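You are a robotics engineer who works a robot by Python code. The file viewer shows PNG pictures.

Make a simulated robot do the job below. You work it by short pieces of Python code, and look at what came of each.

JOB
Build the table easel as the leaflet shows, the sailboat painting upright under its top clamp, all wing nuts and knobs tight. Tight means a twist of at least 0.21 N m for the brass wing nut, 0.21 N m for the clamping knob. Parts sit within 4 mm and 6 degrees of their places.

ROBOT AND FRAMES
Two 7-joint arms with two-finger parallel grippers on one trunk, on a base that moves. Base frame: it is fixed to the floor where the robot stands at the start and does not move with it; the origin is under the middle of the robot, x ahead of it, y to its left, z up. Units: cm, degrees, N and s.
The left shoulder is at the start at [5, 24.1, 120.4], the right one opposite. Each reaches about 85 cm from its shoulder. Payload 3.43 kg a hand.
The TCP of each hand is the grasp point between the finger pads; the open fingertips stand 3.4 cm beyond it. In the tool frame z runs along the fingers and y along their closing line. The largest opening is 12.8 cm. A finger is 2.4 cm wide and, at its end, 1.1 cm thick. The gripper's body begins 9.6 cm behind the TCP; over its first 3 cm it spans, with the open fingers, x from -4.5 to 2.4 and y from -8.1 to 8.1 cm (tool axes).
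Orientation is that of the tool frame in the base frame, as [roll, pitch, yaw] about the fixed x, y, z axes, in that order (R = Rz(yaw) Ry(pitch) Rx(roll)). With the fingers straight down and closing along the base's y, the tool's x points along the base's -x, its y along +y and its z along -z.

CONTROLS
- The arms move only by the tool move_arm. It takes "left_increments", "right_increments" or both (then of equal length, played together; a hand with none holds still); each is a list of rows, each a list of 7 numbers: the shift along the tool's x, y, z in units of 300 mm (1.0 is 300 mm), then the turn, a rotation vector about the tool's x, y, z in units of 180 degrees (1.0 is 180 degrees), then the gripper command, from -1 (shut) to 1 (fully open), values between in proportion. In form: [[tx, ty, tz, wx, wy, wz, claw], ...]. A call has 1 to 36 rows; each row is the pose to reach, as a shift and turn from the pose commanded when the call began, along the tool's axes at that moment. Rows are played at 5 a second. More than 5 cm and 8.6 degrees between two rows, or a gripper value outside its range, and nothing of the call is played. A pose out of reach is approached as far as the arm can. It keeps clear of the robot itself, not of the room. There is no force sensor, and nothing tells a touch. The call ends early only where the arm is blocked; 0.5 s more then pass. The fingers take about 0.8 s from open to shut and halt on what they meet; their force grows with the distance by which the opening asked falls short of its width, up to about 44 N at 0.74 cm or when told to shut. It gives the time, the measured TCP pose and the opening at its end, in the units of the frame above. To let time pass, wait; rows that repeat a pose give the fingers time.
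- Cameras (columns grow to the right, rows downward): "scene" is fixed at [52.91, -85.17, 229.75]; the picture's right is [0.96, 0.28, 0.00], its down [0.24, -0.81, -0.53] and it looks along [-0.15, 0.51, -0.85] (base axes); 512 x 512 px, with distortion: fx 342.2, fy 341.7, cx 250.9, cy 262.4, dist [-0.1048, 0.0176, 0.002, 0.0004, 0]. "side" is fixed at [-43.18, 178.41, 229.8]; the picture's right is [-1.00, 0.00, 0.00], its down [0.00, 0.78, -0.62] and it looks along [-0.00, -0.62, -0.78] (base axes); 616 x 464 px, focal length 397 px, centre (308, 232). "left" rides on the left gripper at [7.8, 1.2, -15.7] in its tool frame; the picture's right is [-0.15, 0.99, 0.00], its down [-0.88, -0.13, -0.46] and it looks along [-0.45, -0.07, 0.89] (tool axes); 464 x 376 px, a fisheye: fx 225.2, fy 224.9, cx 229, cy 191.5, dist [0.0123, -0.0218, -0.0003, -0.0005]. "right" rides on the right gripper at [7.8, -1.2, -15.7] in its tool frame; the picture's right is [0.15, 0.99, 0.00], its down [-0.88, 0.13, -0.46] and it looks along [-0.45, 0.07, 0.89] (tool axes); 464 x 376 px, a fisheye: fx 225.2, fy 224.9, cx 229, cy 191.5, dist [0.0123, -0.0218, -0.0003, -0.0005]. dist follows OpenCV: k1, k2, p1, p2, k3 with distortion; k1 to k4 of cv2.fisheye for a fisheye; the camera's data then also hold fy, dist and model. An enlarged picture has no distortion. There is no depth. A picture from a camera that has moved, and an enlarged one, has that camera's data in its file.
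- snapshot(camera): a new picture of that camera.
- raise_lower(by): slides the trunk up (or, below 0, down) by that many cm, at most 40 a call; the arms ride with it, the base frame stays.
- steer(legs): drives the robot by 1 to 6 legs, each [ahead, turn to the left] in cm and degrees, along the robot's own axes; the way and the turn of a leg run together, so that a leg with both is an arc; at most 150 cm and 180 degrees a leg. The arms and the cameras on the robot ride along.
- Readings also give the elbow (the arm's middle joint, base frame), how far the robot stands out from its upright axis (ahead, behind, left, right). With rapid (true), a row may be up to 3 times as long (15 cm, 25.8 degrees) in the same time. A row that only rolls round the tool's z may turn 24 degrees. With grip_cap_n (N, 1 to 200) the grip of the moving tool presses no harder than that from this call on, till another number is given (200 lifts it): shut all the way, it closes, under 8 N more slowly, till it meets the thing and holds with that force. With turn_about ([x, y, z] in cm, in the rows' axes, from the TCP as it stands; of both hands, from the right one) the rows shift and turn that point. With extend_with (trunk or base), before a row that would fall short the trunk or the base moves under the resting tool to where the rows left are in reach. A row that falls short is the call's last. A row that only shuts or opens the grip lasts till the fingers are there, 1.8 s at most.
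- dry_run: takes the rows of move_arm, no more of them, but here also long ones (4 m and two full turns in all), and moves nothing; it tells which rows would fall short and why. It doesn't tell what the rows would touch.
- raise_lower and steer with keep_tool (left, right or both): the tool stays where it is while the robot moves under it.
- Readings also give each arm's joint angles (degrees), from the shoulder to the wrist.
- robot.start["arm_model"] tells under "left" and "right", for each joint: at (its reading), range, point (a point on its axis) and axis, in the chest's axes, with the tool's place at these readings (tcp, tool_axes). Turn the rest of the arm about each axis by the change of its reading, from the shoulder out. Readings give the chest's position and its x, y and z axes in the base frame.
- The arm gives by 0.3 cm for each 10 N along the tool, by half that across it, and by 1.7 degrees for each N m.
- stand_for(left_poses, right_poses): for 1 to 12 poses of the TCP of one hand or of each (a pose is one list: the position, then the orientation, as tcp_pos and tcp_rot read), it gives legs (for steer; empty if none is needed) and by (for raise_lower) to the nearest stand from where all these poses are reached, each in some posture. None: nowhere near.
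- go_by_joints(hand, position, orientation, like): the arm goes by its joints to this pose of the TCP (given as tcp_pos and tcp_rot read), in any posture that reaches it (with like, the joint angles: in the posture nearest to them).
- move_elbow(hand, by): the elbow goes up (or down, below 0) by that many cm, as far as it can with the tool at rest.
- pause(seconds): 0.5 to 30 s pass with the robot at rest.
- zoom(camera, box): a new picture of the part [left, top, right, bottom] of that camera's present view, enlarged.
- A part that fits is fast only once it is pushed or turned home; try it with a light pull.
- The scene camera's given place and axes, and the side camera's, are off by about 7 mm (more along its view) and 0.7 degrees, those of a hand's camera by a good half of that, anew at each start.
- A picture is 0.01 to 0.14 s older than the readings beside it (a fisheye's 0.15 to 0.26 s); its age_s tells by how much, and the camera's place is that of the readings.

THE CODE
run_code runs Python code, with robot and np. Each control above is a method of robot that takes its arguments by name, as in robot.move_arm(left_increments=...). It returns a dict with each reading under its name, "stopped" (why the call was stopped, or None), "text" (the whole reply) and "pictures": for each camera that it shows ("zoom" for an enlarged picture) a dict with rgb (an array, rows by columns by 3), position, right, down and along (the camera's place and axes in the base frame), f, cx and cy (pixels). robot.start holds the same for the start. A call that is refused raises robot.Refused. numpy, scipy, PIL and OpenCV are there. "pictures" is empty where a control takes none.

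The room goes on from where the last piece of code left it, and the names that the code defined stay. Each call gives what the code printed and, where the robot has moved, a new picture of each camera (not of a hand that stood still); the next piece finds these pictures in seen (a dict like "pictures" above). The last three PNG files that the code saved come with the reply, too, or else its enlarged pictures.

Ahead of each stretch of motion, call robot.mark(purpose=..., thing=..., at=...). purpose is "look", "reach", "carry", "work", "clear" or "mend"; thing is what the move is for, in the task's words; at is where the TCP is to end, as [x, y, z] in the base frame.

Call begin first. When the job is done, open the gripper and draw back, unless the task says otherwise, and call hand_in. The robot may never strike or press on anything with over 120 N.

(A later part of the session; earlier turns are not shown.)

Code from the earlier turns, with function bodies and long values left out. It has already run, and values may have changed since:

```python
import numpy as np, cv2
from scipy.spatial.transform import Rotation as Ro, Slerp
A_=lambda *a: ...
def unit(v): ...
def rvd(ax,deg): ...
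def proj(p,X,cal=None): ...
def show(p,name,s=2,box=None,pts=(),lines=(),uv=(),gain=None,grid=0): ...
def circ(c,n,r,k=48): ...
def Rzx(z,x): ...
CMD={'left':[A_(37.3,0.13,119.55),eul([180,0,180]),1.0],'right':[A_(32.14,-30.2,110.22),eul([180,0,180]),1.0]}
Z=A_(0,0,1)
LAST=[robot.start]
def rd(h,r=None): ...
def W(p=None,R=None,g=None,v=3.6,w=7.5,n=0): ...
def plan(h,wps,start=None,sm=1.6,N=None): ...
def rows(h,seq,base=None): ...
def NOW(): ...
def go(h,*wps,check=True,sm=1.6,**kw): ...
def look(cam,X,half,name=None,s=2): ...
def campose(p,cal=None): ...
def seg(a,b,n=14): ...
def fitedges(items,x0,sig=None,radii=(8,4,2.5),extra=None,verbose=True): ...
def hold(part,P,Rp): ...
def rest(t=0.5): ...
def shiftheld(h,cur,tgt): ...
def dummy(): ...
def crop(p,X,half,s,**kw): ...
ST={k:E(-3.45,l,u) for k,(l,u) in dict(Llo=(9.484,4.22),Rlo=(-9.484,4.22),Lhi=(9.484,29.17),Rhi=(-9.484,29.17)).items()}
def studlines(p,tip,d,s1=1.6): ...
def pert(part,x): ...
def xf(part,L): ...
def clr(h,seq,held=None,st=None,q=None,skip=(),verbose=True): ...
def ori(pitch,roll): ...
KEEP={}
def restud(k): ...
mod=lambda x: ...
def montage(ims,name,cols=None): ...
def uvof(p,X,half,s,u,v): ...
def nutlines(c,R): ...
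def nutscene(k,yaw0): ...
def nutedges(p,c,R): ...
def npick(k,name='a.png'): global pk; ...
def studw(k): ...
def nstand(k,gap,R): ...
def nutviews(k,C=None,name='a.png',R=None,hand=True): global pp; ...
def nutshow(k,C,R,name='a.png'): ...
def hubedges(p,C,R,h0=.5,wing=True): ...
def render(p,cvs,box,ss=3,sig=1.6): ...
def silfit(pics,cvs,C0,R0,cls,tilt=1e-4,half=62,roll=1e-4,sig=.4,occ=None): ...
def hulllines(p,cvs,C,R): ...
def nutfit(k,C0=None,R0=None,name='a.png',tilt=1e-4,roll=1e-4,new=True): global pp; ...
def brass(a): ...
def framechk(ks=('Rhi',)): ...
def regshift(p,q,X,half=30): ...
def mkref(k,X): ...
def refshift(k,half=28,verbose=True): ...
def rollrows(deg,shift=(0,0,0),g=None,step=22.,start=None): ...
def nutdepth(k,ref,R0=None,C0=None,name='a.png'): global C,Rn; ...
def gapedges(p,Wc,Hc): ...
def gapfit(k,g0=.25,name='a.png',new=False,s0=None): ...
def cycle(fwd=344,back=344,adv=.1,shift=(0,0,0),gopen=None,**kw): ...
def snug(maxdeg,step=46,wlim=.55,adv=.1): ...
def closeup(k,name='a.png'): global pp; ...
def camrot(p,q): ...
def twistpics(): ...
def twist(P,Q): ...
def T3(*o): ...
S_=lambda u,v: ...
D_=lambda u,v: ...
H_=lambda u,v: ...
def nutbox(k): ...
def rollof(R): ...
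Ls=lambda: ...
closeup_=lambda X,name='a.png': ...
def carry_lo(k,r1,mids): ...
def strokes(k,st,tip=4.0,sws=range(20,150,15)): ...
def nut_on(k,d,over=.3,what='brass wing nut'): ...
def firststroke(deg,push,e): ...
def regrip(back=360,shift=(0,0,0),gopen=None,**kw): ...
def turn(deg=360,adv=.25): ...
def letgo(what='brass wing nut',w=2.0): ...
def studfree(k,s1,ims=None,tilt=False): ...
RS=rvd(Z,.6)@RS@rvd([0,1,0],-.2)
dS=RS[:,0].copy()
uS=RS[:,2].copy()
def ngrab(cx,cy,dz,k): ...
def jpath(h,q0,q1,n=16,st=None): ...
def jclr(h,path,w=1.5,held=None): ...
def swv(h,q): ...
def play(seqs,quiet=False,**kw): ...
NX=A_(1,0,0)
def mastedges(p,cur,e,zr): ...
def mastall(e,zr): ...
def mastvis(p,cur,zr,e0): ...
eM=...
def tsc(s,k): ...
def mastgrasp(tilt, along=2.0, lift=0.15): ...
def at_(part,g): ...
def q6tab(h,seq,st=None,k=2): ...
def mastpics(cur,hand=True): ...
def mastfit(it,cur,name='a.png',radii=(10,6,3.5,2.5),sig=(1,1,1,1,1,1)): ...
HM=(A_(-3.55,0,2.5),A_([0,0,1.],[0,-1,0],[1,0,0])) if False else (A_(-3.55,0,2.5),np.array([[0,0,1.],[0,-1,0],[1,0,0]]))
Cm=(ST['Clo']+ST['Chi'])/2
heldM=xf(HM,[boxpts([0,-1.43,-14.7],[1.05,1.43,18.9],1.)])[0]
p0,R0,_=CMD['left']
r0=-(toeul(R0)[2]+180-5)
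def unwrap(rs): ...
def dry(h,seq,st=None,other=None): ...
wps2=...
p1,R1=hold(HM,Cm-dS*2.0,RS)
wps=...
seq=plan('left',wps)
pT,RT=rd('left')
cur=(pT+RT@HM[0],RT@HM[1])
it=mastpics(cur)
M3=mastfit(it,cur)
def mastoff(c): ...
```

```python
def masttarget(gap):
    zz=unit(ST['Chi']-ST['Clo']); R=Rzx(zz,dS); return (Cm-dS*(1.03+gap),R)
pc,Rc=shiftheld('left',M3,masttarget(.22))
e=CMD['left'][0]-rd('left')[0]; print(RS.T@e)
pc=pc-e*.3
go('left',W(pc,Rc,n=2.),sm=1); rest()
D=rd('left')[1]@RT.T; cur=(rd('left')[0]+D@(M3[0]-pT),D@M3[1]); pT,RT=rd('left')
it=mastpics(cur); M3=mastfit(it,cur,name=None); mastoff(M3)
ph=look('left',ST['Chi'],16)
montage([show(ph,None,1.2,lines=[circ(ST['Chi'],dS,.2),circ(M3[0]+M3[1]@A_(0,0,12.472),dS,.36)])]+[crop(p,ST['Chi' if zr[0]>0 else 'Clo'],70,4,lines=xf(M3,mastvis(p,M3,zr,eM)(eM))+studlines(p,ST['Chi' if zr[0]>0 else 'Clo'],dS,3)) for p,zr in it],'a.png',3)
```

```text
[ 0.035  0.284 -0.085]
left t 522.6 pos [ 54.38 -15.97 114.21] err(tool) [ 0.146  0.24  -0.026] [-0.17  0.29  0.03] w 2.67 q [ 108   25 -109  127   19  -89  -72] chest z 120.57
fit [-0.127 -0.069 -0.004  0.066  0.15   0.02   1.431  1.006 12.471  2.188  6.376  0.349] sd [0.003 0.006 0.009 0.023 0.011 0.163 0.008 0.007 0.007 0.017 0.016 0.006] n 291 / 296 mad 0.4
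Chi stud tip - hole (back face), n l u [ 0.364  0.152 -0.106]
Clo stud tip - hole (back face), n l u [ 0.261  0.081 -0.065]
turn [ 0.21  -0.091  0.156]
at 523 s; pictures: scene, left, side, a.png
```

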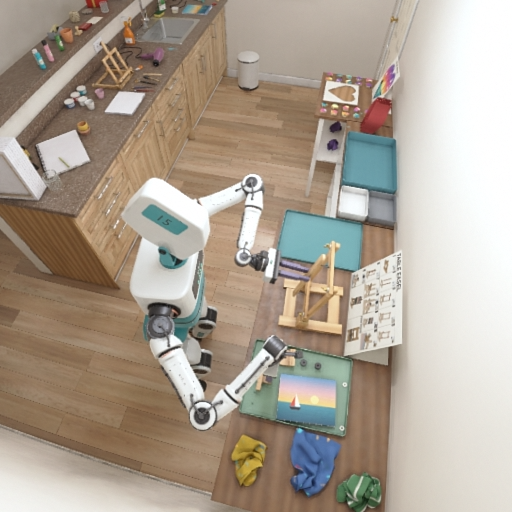

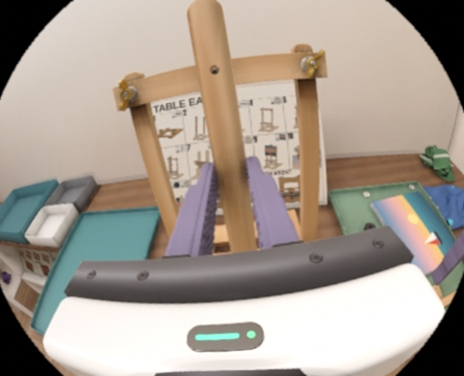

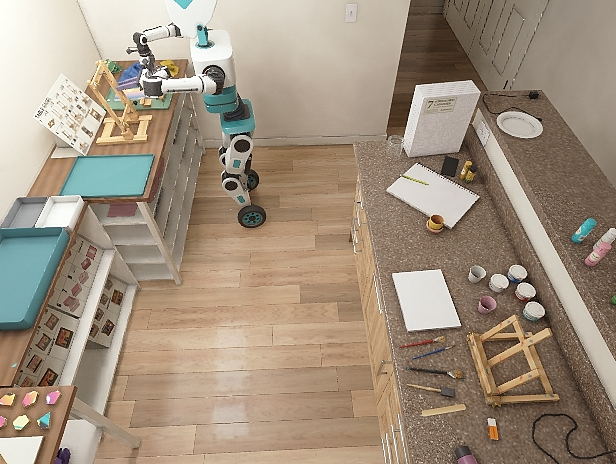

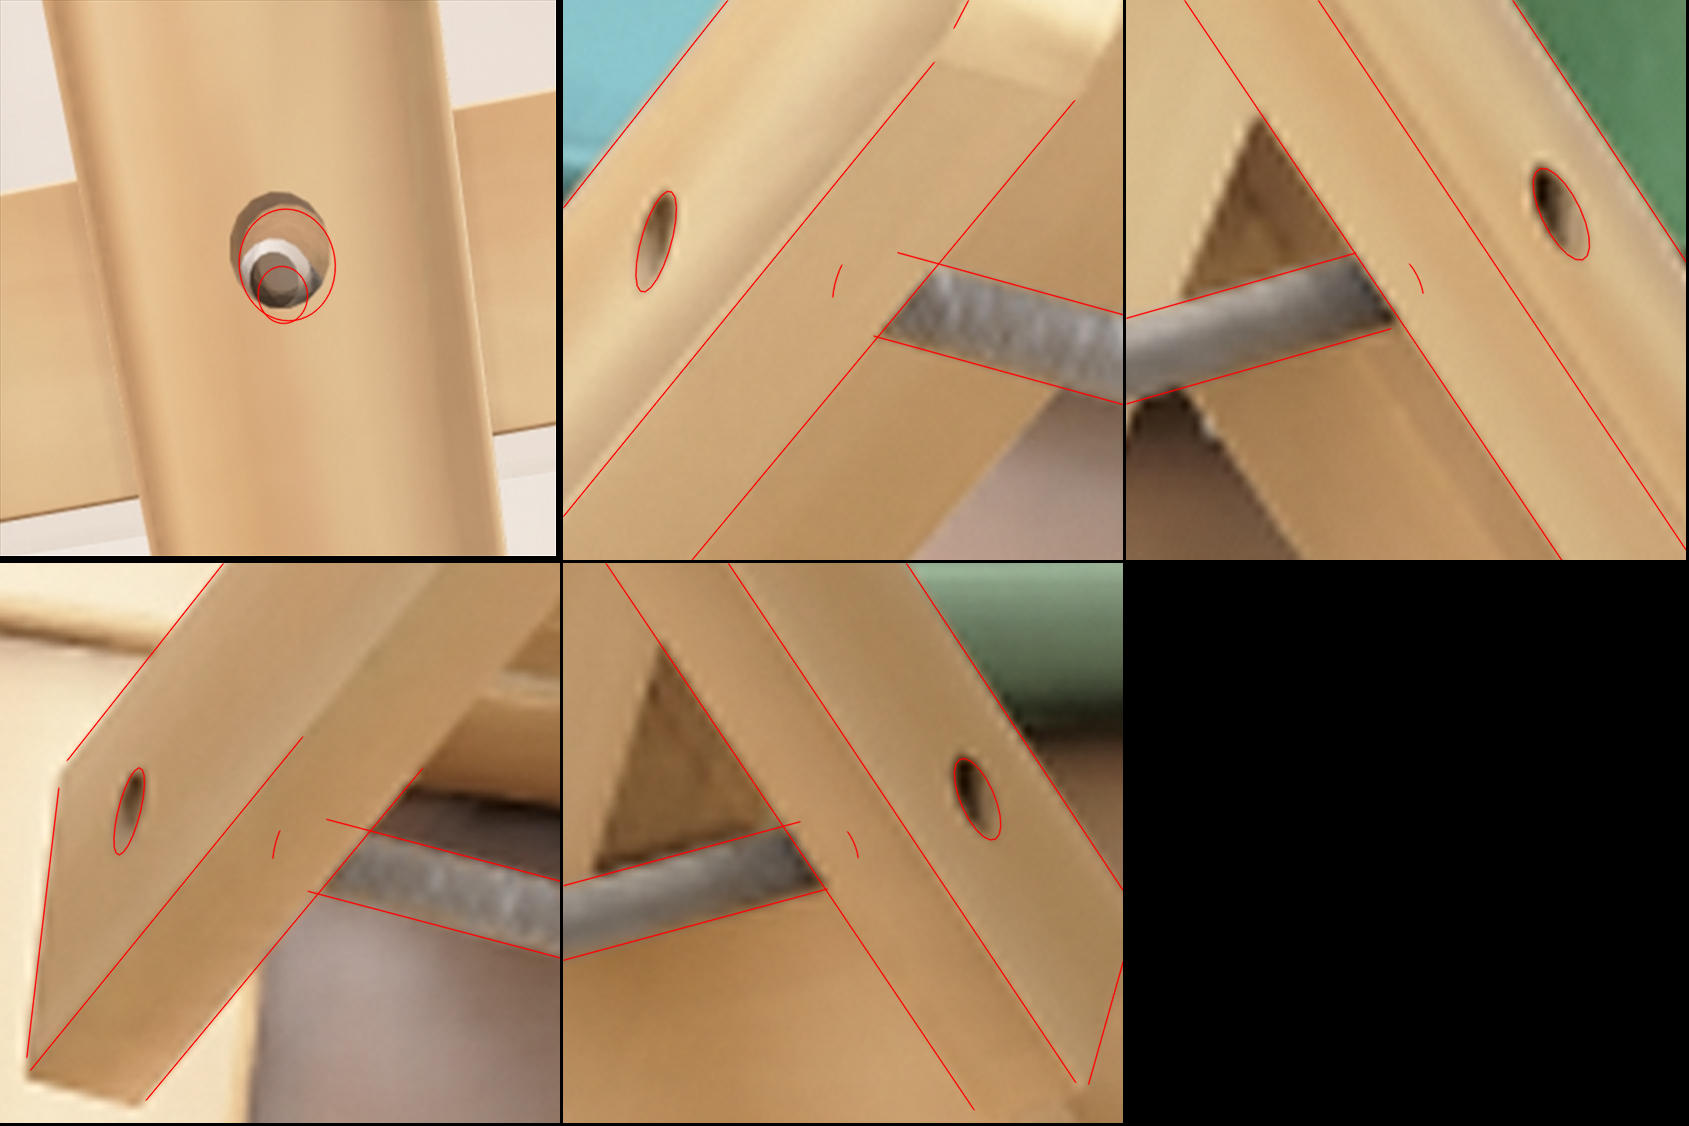

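```python
pc,Rc=shiftheld('left',M3,masttarget(.2))
robot.mark(purpose='work',thing='mast',at=[float(v) for v in pc+dS*3.2])
go('left',W(pc,Rc,n=1.5),W(pc+dS*.55,v=.25),sm=1); rest()
def mastcheck():
    global M3,pT,RT,it
    D=rd('left')[1]@RT.T; cur=(rd('left')[0]+D@(M3[0]-pT),D@M3[1]); pT,RT=rd('left')
    it=mastpics(cur); M3=mastfit(it,cur,name=None); mastoff(M3)
    ph=look('left',ST['Chi'],16)
    montage([show(ph,None,1.0,lines=[circ(ST['Chi'],dS,.2),circ(M3[0]+M3[1]@A_(0,0,12.472),dS,.36)])]+[crop(p,ST['Chi' if zr[0]>0 else 'Clo']+dS,115,2,lines=xf(M3,mastvis(p,M3,zr,eM)(eM))+studlines(p,ST['Chi' if zr[0]>0 else 'Clo'],dS,3)) for p,zr in it],'a.png',3)
    refshift('Ctop'); refshift('Clow')
mastcheck()
```

```text
left t 524.5 pos [ 55.   -15.84 113.93] err(tool) [ 0.084  0.309 -0.027] [ 0.07 -0.57  0.03] w 2.67 q [ 108   26 -109  126   20  -87  -73] chest z 120.57
fit [-0.053  0.024  0.243 -0.015 -0.07   0.015  1.431  0.999 12.469  2.186  6.371  0.354] sd [0.003 0.005 0.009 0.022 0.011 0.154 0.008 0.007 0.008 0.014 0.019 0.006] n 289 / 296 mad 0.34
Chi stud tip - hole (back face), n l u [-0.422 -0.121  0.05 ]
Clo stud tip - hole (back face), n l u [-0.25 -0.14  0.09]
turn [0.087 0.54  0.059]
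Ctop shift (n,l,u) [-0.02  -0.024  0.026] [1.0, 0.49] 0.6
Clow shift (n,l,u) [-0.03  -0.025  0.024] [0.99, 0.36] 0.9
at 525 s; pictures: scene, left, side, a.png
```

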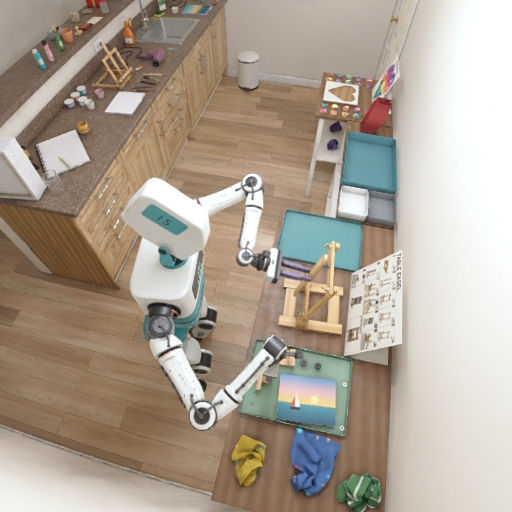

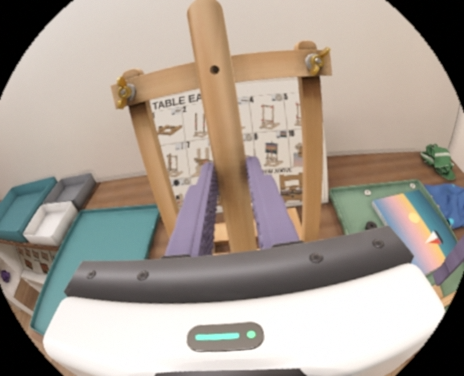

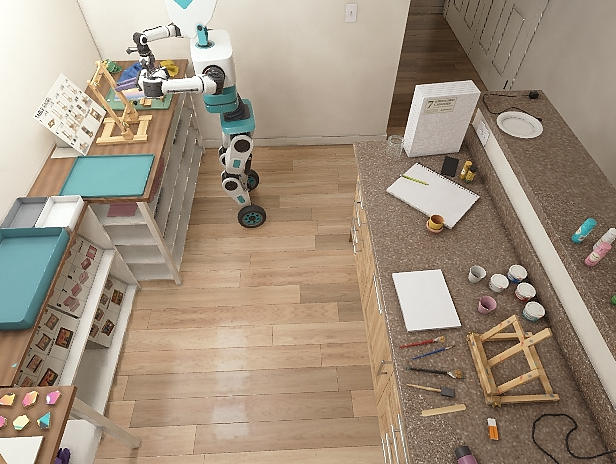

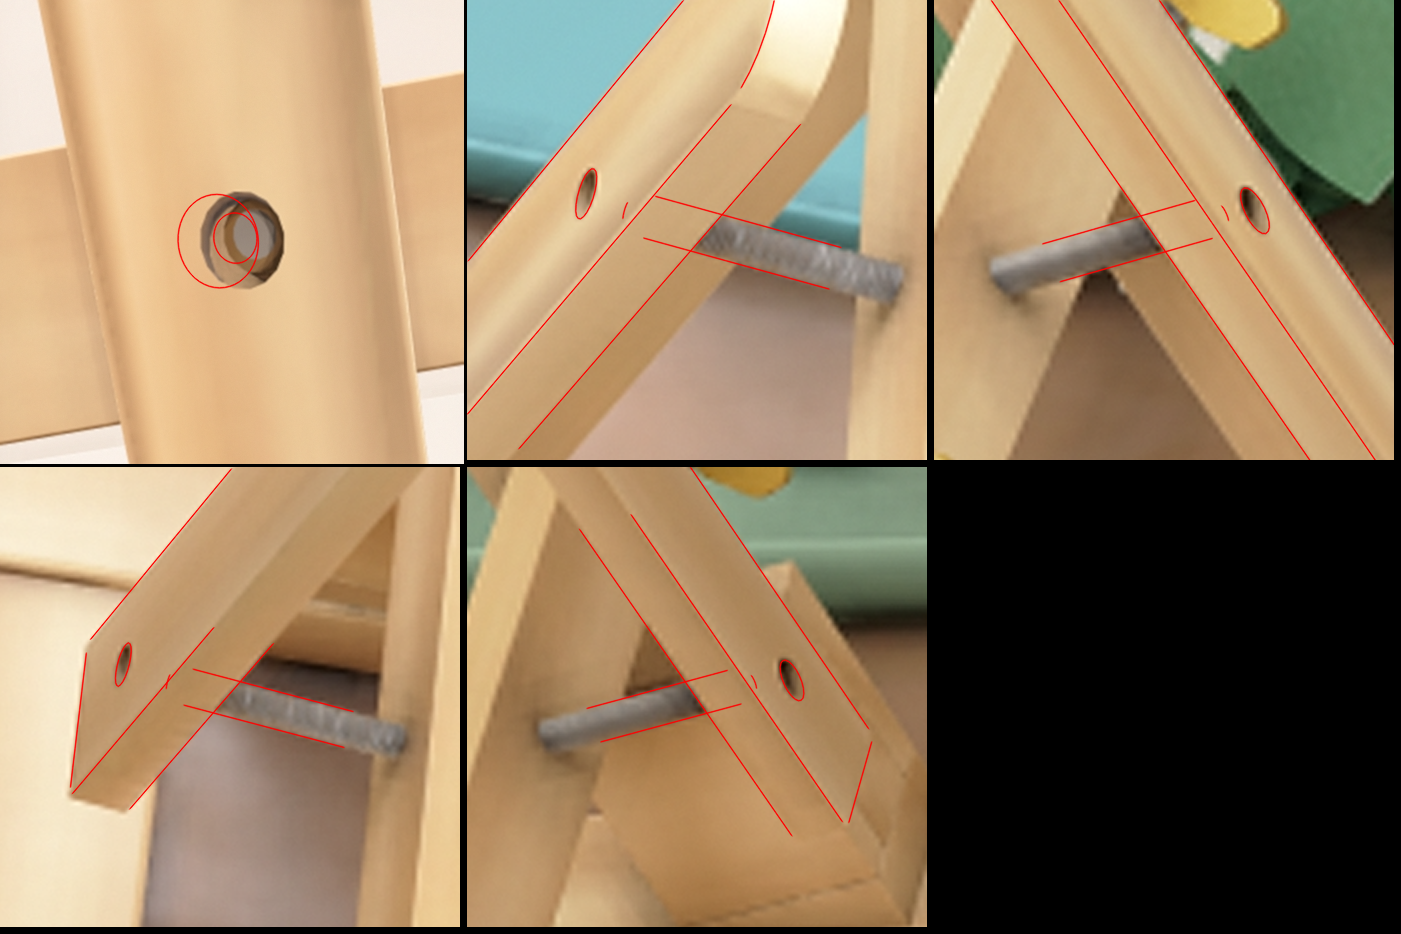

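```python
pc,Rc=CMD['left'][:2]
go('left',W(pc+RS@A_(.15,-.07,.03),n=1),W(pc+RS@A_(.65,-.07,.03),v=.3),sm=1); rest()
mastcheck()
```

```text
left t 526.1 pos [ 55.72 -15.8  113.59] err(tool) [-0.118  0.272  0.103] [0.08 0.03 0.06] w 2.67 q [ 107   26 -109  125   19  -86  -73] chest z 120.57
fit [ 0.027  0.039 -0.058 -0.013  0.115  0.097  1.44   0.997 12.466  2.179  6.387  0.351] sd [0.003 0.005 0.01  0.022 0.011 0.125 0.007 0.007 0.009 0.013 0.013 0.007] n 285 / 296 mad 0.33
Chi stud tip - hole (back face), n l u [-1.149 -0.009  0.061]
Clo stud tip - hole (back face), n l u [-1.015 -0.041  0.102]
turn [0.12  0.455 0.161]
Ctop shift (n,l,u) [-0.007 -0.     0.003] [0.99, 0.96] 0.0
Clow shift (n,l,u) [ 0.001 -0.005 -0.002] [0.99, 0.92] 0.0
at 527 s; pictures: scene, left, side, a.png
```

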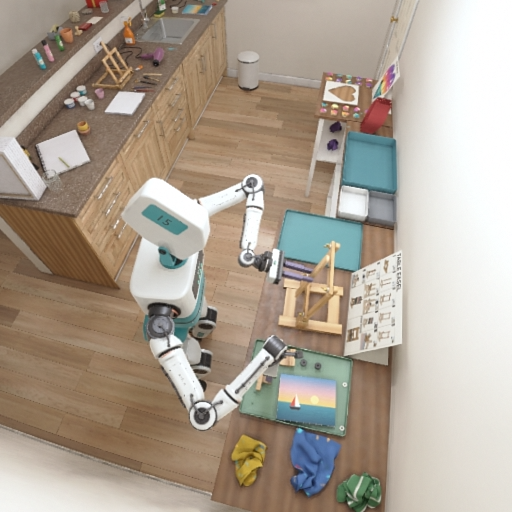

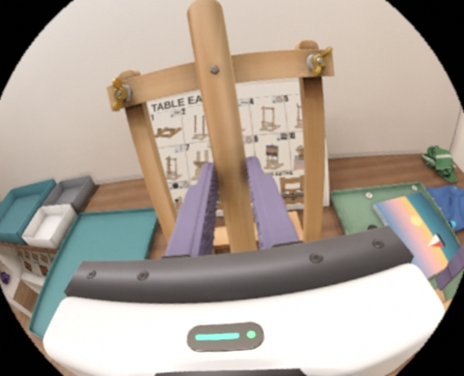

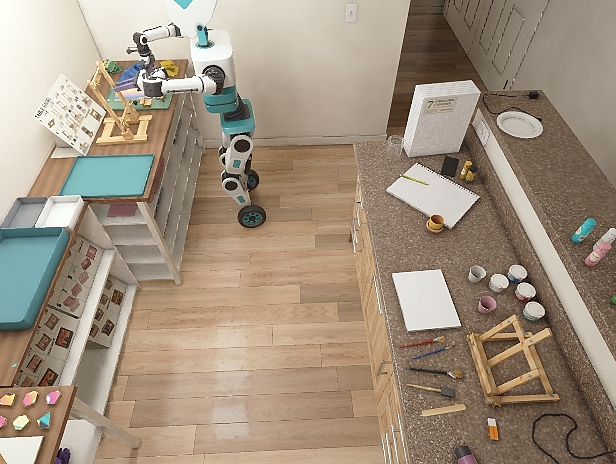

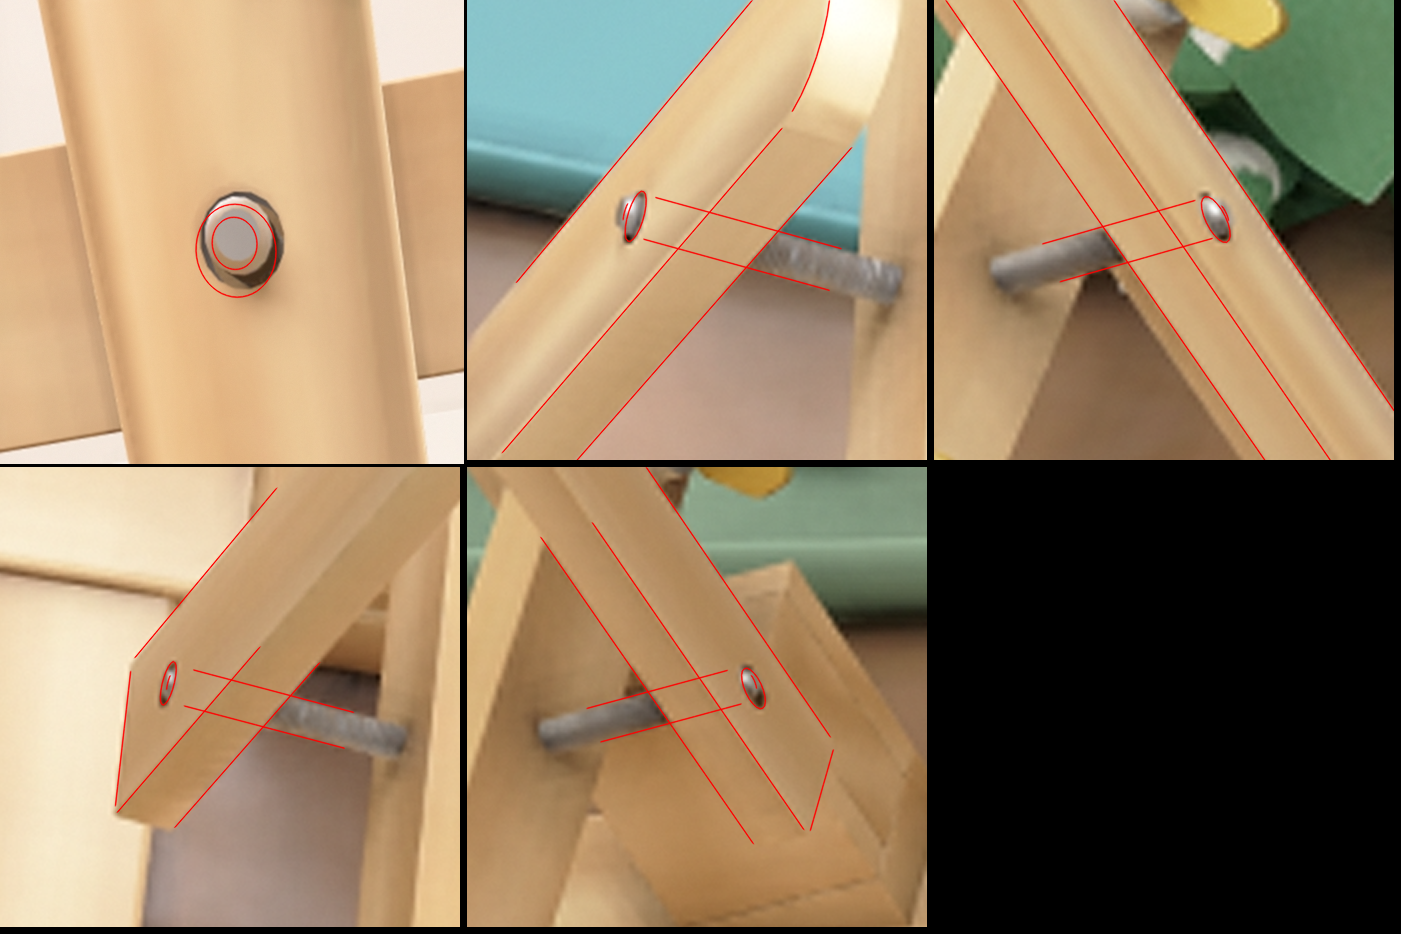

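```python
tg=masttarget(-1.08); pc,Rc=shiftheld('left',M3,(tg[0]-uS*.03,tg[1]))
go('left',W(pc+dS*.4,Rc,n=1),W(pc+dS*2.3,v=.7),W(pc+dS*2.83,v=.3),sm=1); rest()
mastcheck()
```

```text
left t 528.2 pos [ 58.33 -15.45 113.14] err(tool) [-0.008  0.172 -0.04 ] [-0.14  0.12  0.31] w 2.67 q [ 106   25 -110  120   17  -81  -74] chest z 120.57
fit [ 0.069 -0.084 -0.109  0.012 -0.017 -0.147  1.431  1.    12.456  2.185  6.37   0.377] sd [0.003 0.005 0.008 0.021 0.011 0.144 0.007 0.007 0.008 0.012 0.019 0.006] n 282 / 296 mad 0.33
Chi stud tip - hole (back face), n l u [-3.789  0.061 -0.019]
Clo stud tip - hole (back face), n l u [-3.838 -0.052  0.022]
turn [ 0.305  0.036 -0.367]
Ctop shift (n,l,u) [ 0.001 -0.003 -0.   ] [1.0, 1.0] 0.0
Clow shift (n,l,u) [ 0.005 -0.002 -0.005] [0.99, 0.99] 0.1
at 529 s; pictures: scene, left, side, a.png
```

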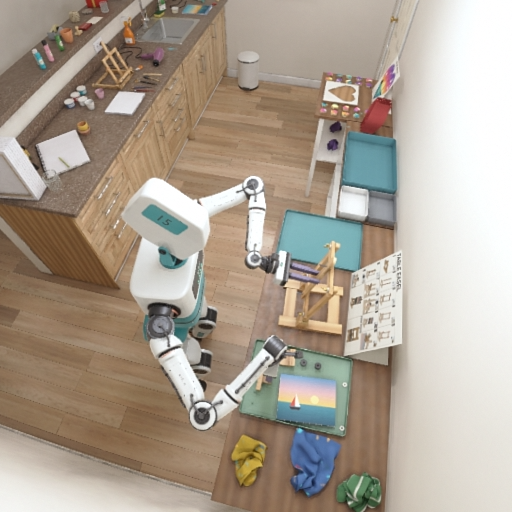

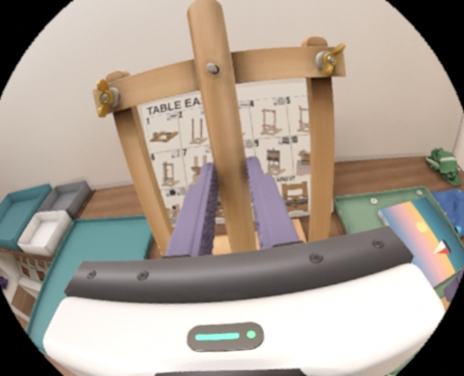

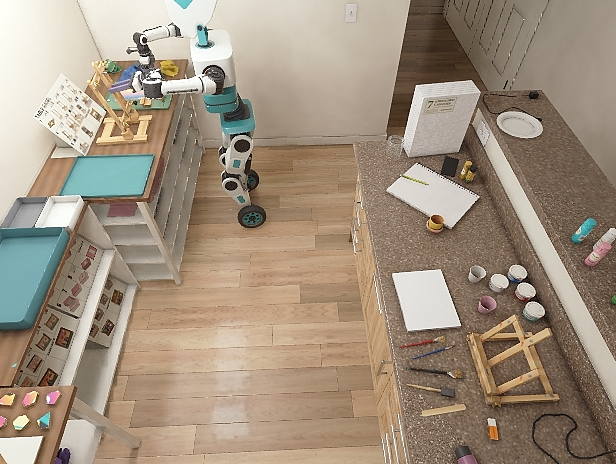

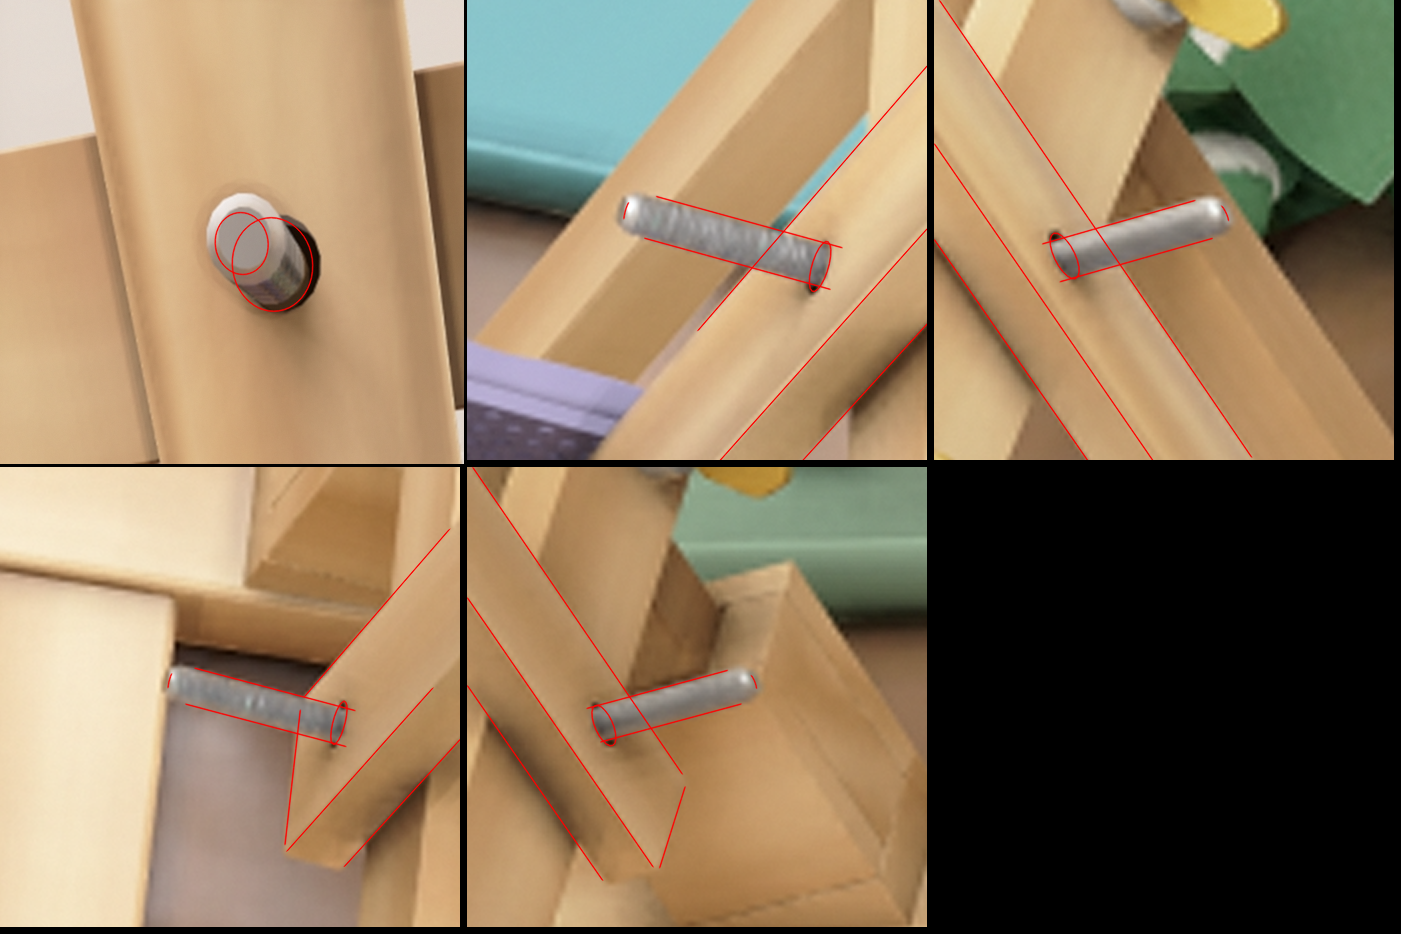

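```python
ks=['scene_lh','side_lh','m_lh','r_lh','w2_lh','n1_lh']
montage([show(KEEP[k],None,1.25) for k in ks],'a.png',3)
```

```text
at 529 s; pictures: a.png
```

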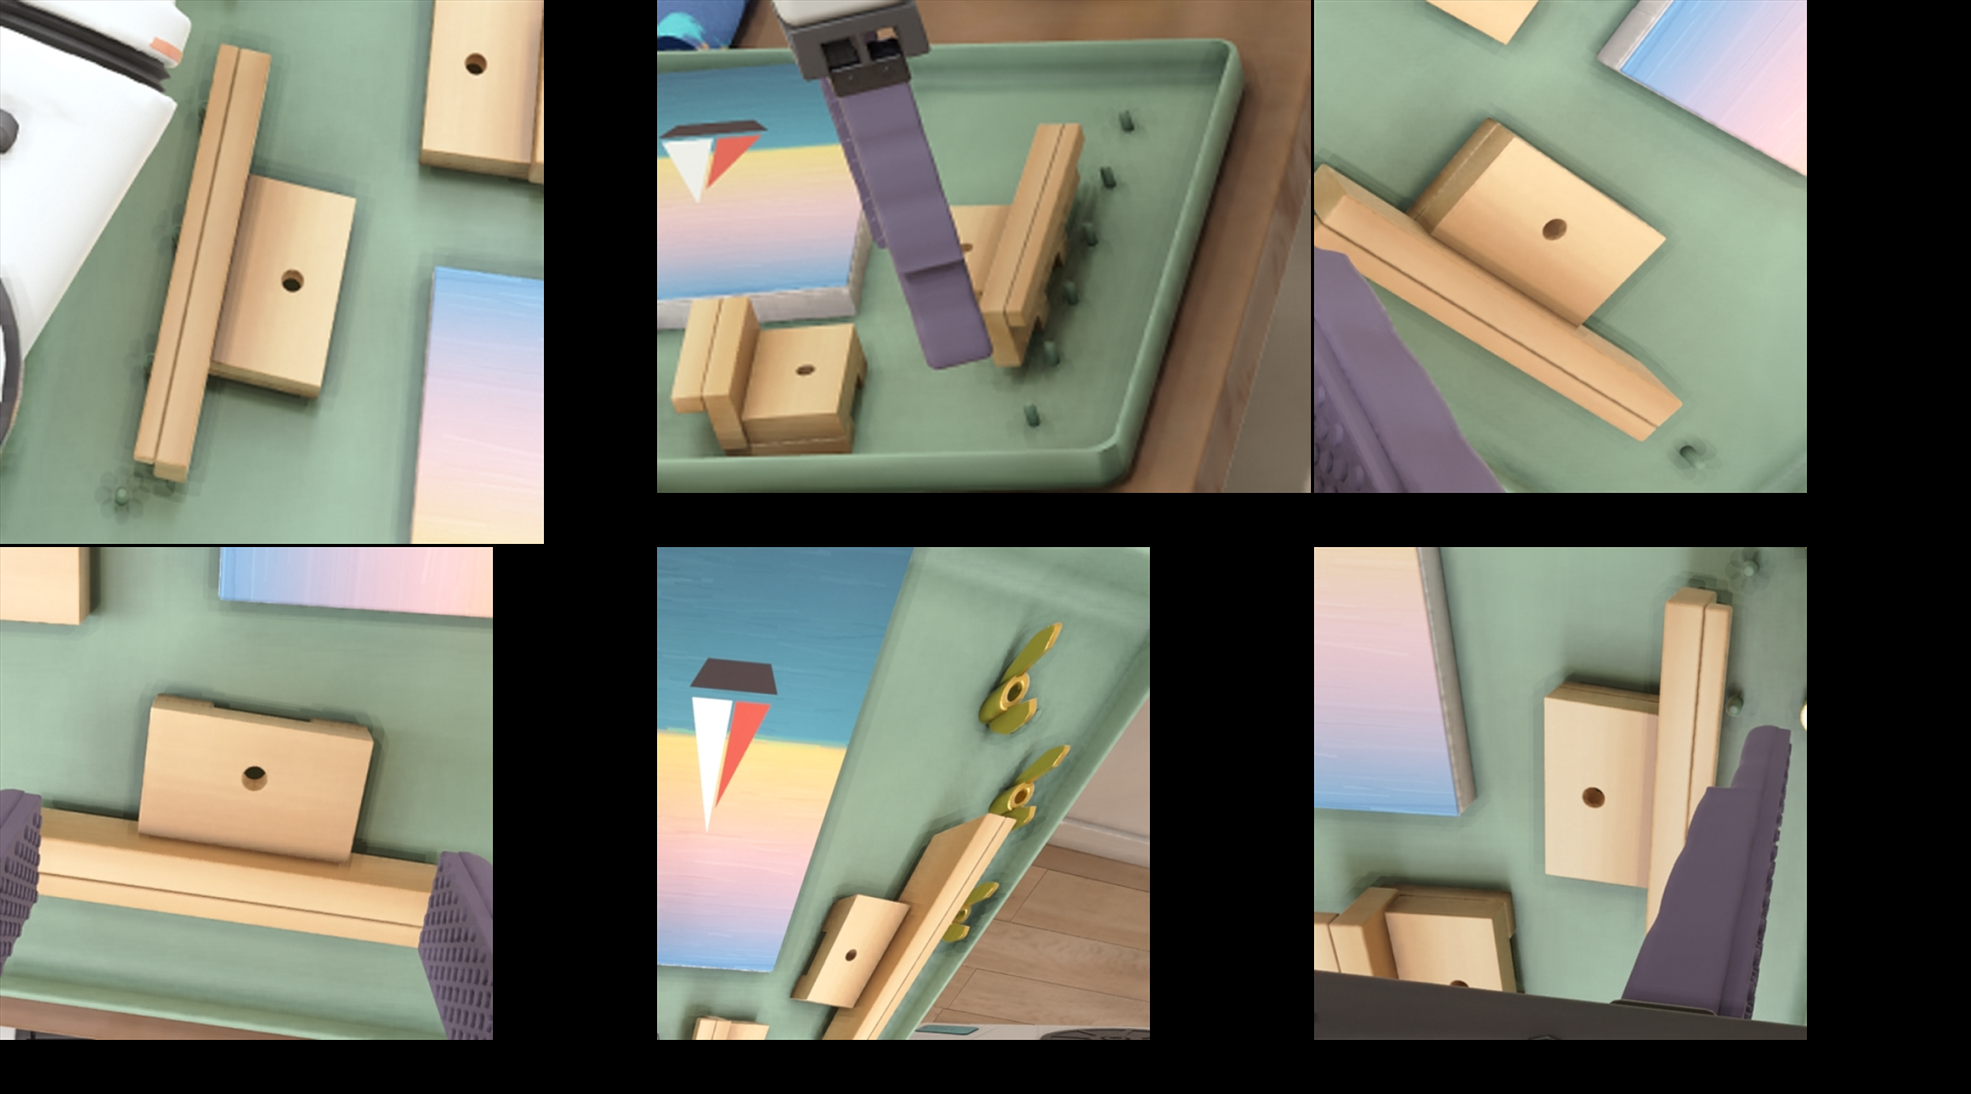

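```python
def boxedges(boxes,n=9,inset=.02,trim=.15):
    E=[]
    for lo,hi in boxes:
        for ax in range(3):
            i,j=[k for k in range(3) if k!=ax]
            for a,sa in ((lo[i],-1),(hi[i],1)):
                for b,sb_ in ((lo[j],-1),(hi[j],1)):
                    q=np.zeros((2,3)); q[:,i]=a-sa*inset;q[:,j]=b-sb_*inset;q[:,ax]=[lo[ax]+trim,hi[ax]-trim]
                    o=np.zeros((2,3)); o[0,i]=sa;o[1,j]=sb_
                    E.append((q,o))
    return E
def inside(P,boxes,m=0.):
    r=np.zeros(len(P),bool)
    for lo,hi in boxes: r|=((P>A_(lo)-m)&(P<A_(hi)+m)).all(1)
    return r
def hidden(P,cam,boxes,m=.05):
    r=np.zeros(len(P),bool); d=cam-P
    for lo,hi in boxes:
        with np.errstate(all='ignore'):
            t1=(A_(lo)+m-P)/d; t2=(A_(hi)-m-P)/d
        a=np.minimum(t1,t2).max(1); b=np.maximum(t1,t2).min(1); r|=(a<b)&(b>0)&(a<1)
    return r
def modelvis(p,cur,model,e0,occ=(),step=.35,minlen=3):
    """model(e)->(boxes,curves); gives fn(e)-> visible polylines in the part's frame; occ: [(pose,boxes)] that hide"""
    cw=campose(p)[0]; cam=(cw-cur[0])@cur[1]; boxes,curves=model(e0); sel=[]
    def free(P):
        ok=~hidden(P,cam,boxes); Pw=P@cur[1].T+cur[0]
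        for (o,R),bx in occ: ok&=~hidden((Pw-o)@R,(cw-o)@R,bx,m=-.12)
        return ok
    def runs(ok):
        idx=np.flatnonzero(ok); return [r for r in np.split(idx,np.flatnonzero(np.diff(idx)>1)+1) if len(r)>=minlen]
    for k,(q,o) in enumerate(boxedges(boxes)):
        n=max(4,min(24,int(np.linalg.norm(q[1]-q[0])/step)+1)); P=seg(q[0],q[1],n)
        ok=free(P)&~inside(P+o[0]*.1-o[1]*.05,boxes)&~inside(P+o[1]*.1-o[0]*.05,boxes)&~inside(P+(o[0]+o[1])*.1,boxes)
        if np.linalg.norm(np.diff(proj(p,q@cur[1].T+cur[0]),axis=0))<6: continue
        sel+=[('e',k,n,r) for r in runs(ok)]
    for k,c in enumerate(curves): sel+=[('c',k,0,r) for r in runs(free(np.asarray(c)))]
    def fn(e):
        b,cv=model(e); E=boxedges(b)
        return [seg(*E[k][0],n)[r] if t=='e' else np.asarray(cv[k])[r] for t,k,n,r in sel]
    return fn
def fingerocc(h,pose=None,w=None):
    p,R=pose or rd(h); w=LAST[0][h+'_gripper_width'] if w is None else w
    return ((p,R),[([-1.25,w/2,0],[1.25,w/2+1.35,3.45]),([-1.25,-w/2-1.35,0],[1.25,-w/2,3.45]),([-1.6,w/2,-9.6],[1.6,w/2+2.2,0]),([-1.6,-w/2-2.2,-9.6],[1.6,-w/2,0]),([-4.5,-8.1,-14],[2.4,8.1,-9.6])])
def ledgemodel(e):
    hb,zb,z0,z1,zl,tb,tc,hc,xs,tl,hs,rh=e
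    return [([0,-hb,-zb],[tb,hb,z0]),([tb,hc,-zb],[tc,hb,z1]),([tb,-hb,-zb],[tc,-hc,z1]),([-xs,-hs,z0],[tb,hs,z1]),([-xs,-hs,z1],[-xs+tl,hs,zl])],[circ([0,0,0],NX,rh,20)]
def Rtray(up):
    z=A_(np.cos(np.radians(up)),np.sin(np.radians(up)),0); return np.stack([-Z,np.cross(z,-Z),z],1)
L0=(A_(51.41,-50.5,87.42),Rtray(182.9)); eL0=[3.15,1.65,1.95,2.95,3.65,1.15,2.08,1.5,1.35,.6,7,.37]
ks=['scene_lh','side_lh','m_lh','r_lh','n1_lh']
montage([show(KEEP[k],None,1.25,lines=xf(L0,modelvis(KEEP[k],L0,ledgemodel,eL0)(eL0))) for k in ks],'a.png',3)
```

```text
at 529 s; pictures: a.png
```

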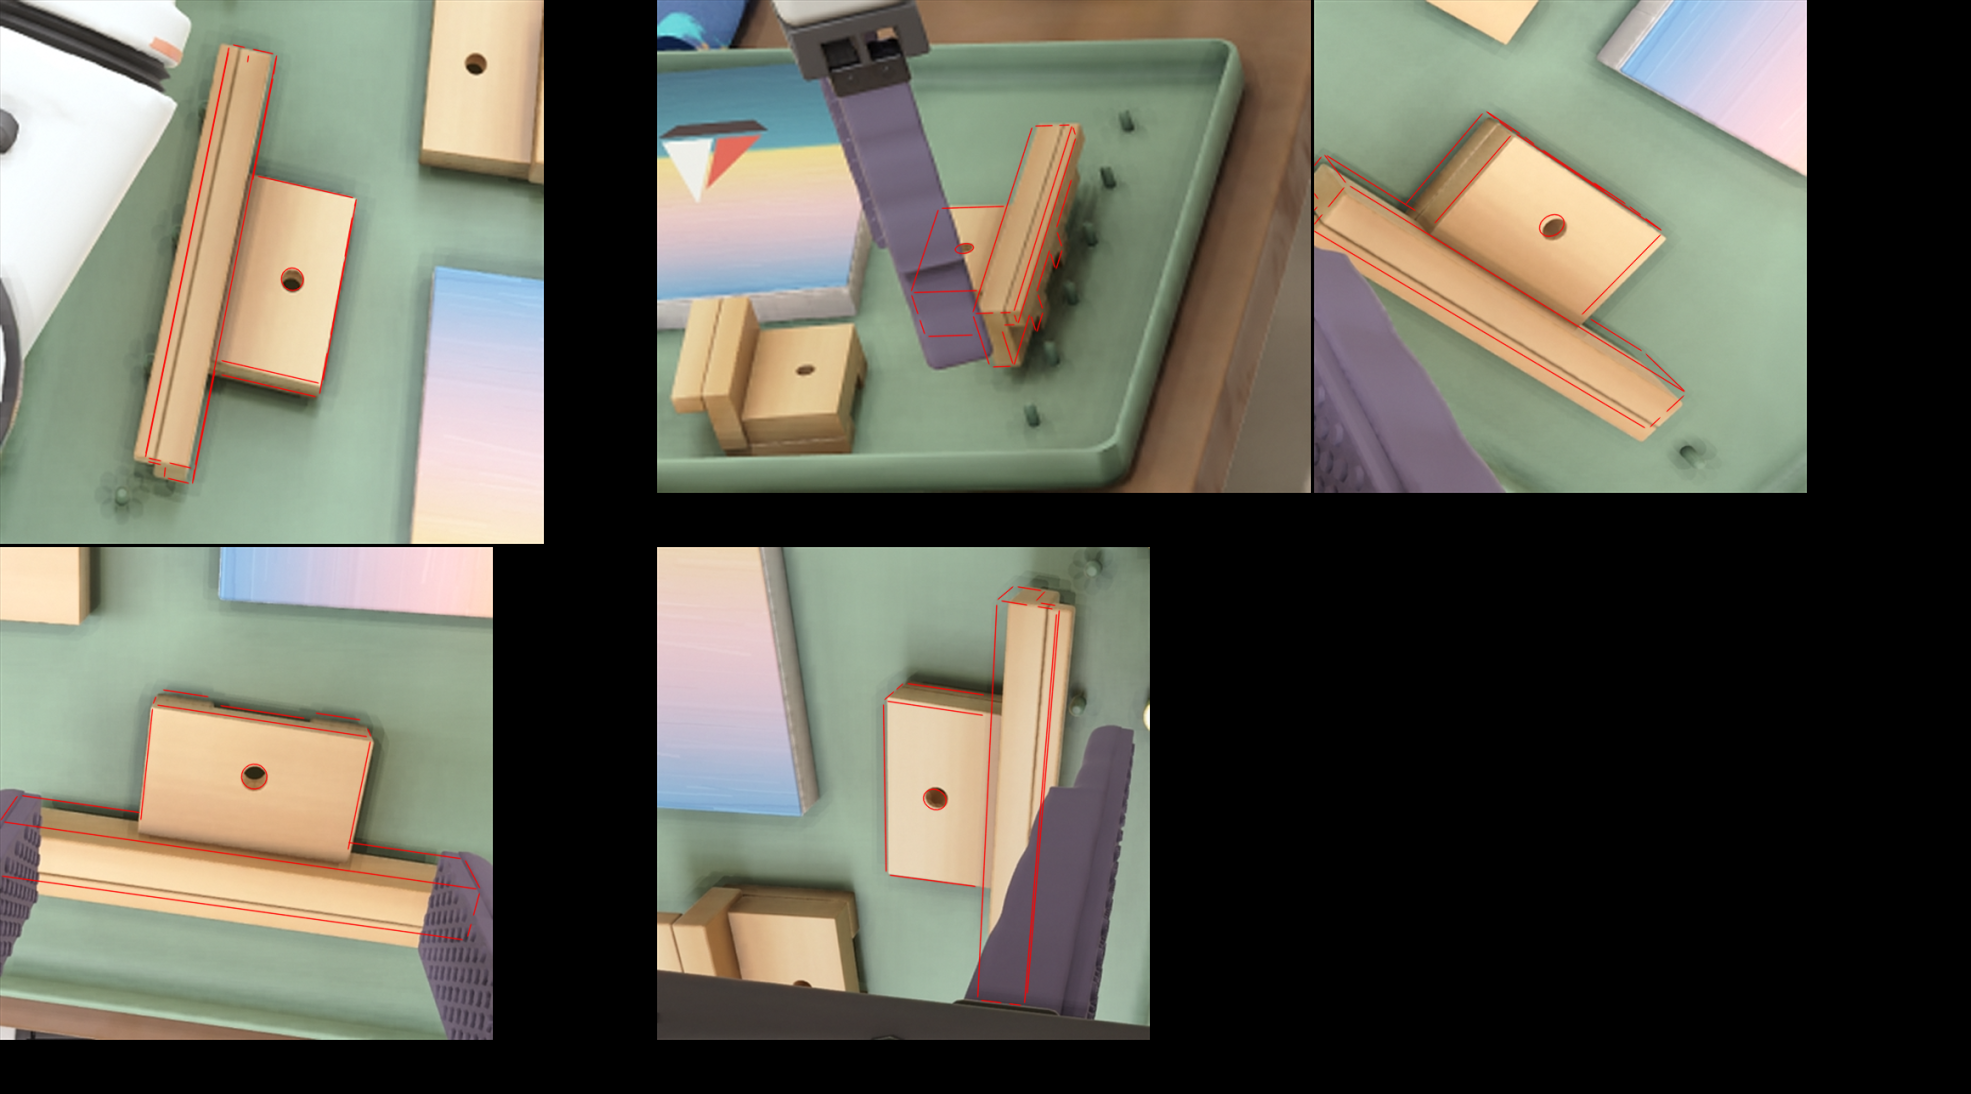

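```python
def multifit(P,cur,model,e0,esig,sig=(1,1,1,1,1,1),radii=(8,5,3,2),occs=None,name='a.png',s=1.25,cols=3,off=.12,verbose=True):
    ne=len(e0); fns=[modelvis(p,cur,model,e0,occ=(occs[i] if occs else ())) for i,p in enumerate(P)]
    hand=[i for i,p in enumerate(P) if p['cam'] in('left','right')]
    def mk(i):
        def f(x):
            c=pert(cur,x)
            if i in hand: k=6+ne+3*hand.index(i); c=(c[0]+x[k:k+3],c[1])
            return xf(c,fns[i](x[6:6+ne]))
        return f
    its=[(p,mk(i)) for i,p in enumerate(P)]
    x=fitedges(its,np.r_[np.zeros(6),e0,np.zeros(3*len(hand))],sig=np.r_[sig,esig,np.full(3*len(hand),off)],radii=radii,verbose=False)
    if verbose: print('pose',x[:6],'sizes',x[6:6+ne].round(2),'offsets',x[6+ne:].round(2))
    if name: montage([show(p,None,s,lines=f(x)) for p,f in its],name,cols)
    return pert(cur,x),x[6:6+ne]
def occ_of(p,w):
    c=p['cmd']['right']; return [fingerocc('right',(c[0],c[1]),w)]
eL0=[3.15,1.65,2.2,3.2,3.95,1.15,2.08,1.5,1.35,.6,7,.36]
P=[KEEP[k] for k in ks]; oc=[occ_of(p,w) for p,w in zip(P,(8.3,8.3,8.3,8.3,1.4))]
L1,eL=multifit(P,L0,ledgemodel,eL0,[.1]*12,sig=(.1,.2,.2,1,.3,.3),occs=oc,radii=(5,3,2))
print(L1)
```

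```text
pose [-0.012  0.052 -0.024  0.287 -0.125  0.112] sizes [3.2  1.61 2.19 3.29 4.01 1.19 1.89 1.52 1.38 0.77 6.99 0.36] offsets [-0.07 -0.08  0.07 -0.07  0.03  0.06 -0.07 -0.   -0.05]
(array([ 51.437, -50.551,  87.432]), array([[-0.002,  0.046, -0.999],
       [-0.002, -0.999, -0.046],
       [-1.   ,  0.002,  0.002]]))
at 529 s; pictures: a.png
```

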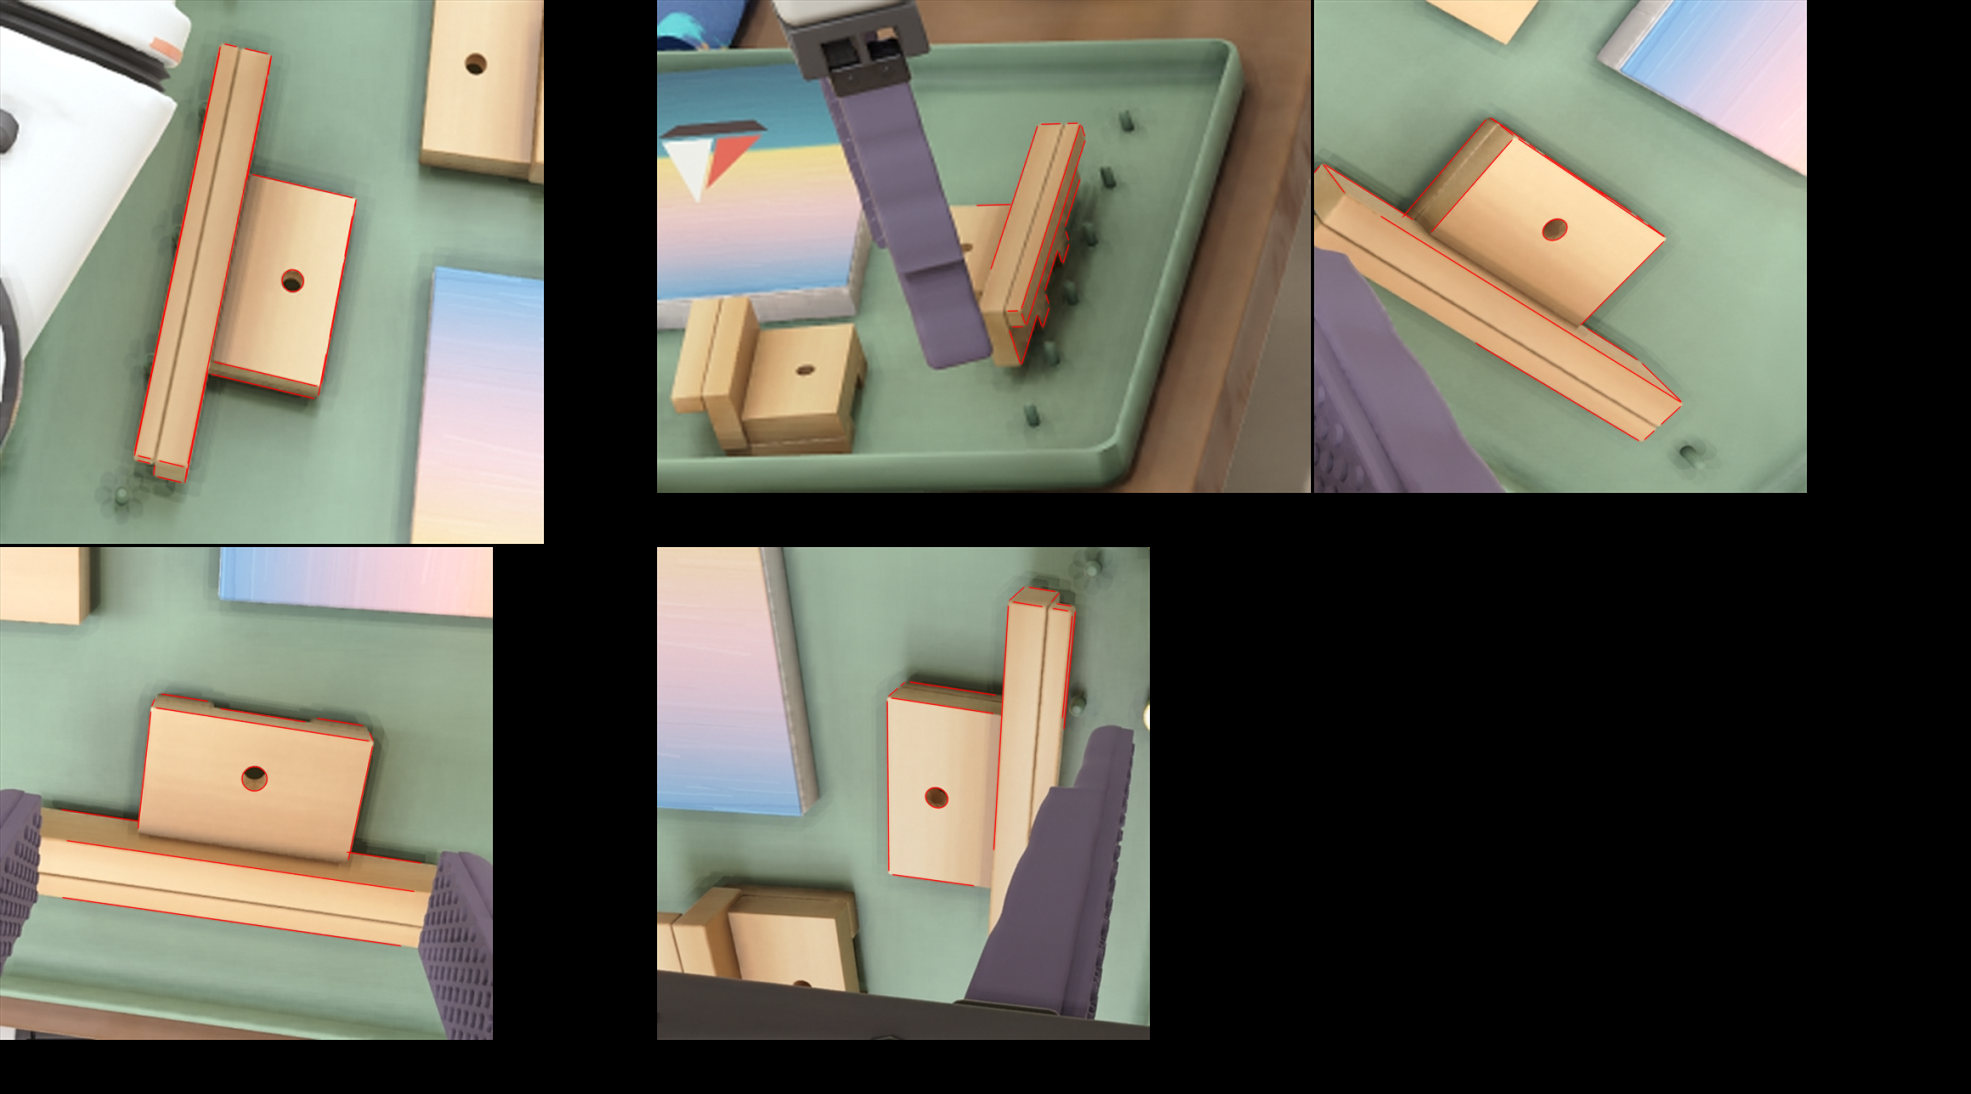

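```python
def clampmodel(e):
    hb,zt,z0,z1,zl,tb,tc,hc,xs,tl,hs,rh=e
    return [([0,-hb,-z0],[tb,hb,zt]),([tb,hc,-z0],[tc,hb,zt]),([tb,-hb,-z0],[tc,-hc,zt]),([-xs,-hs,-z1],[tb,hs,-z0]),([-xs,-hs,-zl],[-xs+tl,hs,-z1])],[circ([0,0,0],NX,rh,20)]
C0_=(A_(55.80,-41.67,87.44),Rtray(189.2)); eC0=[3.2,1.6,2.0,3.1,4.2,1.2,2.0,1.5,1.38,.65,3.45,.36]
kc=['scene_ch','side_ch','m_ch','r_ch','n1_ch','w2_ch']
montage([show(KEEP[k],None,1.25,lines=xf(C0_,modelvis(KEEP[k],C0_,clampmodel,eC0)(eC0))) for k in kc],'a.png',3)
```

```text
at 529 s; pictures: a.png
```

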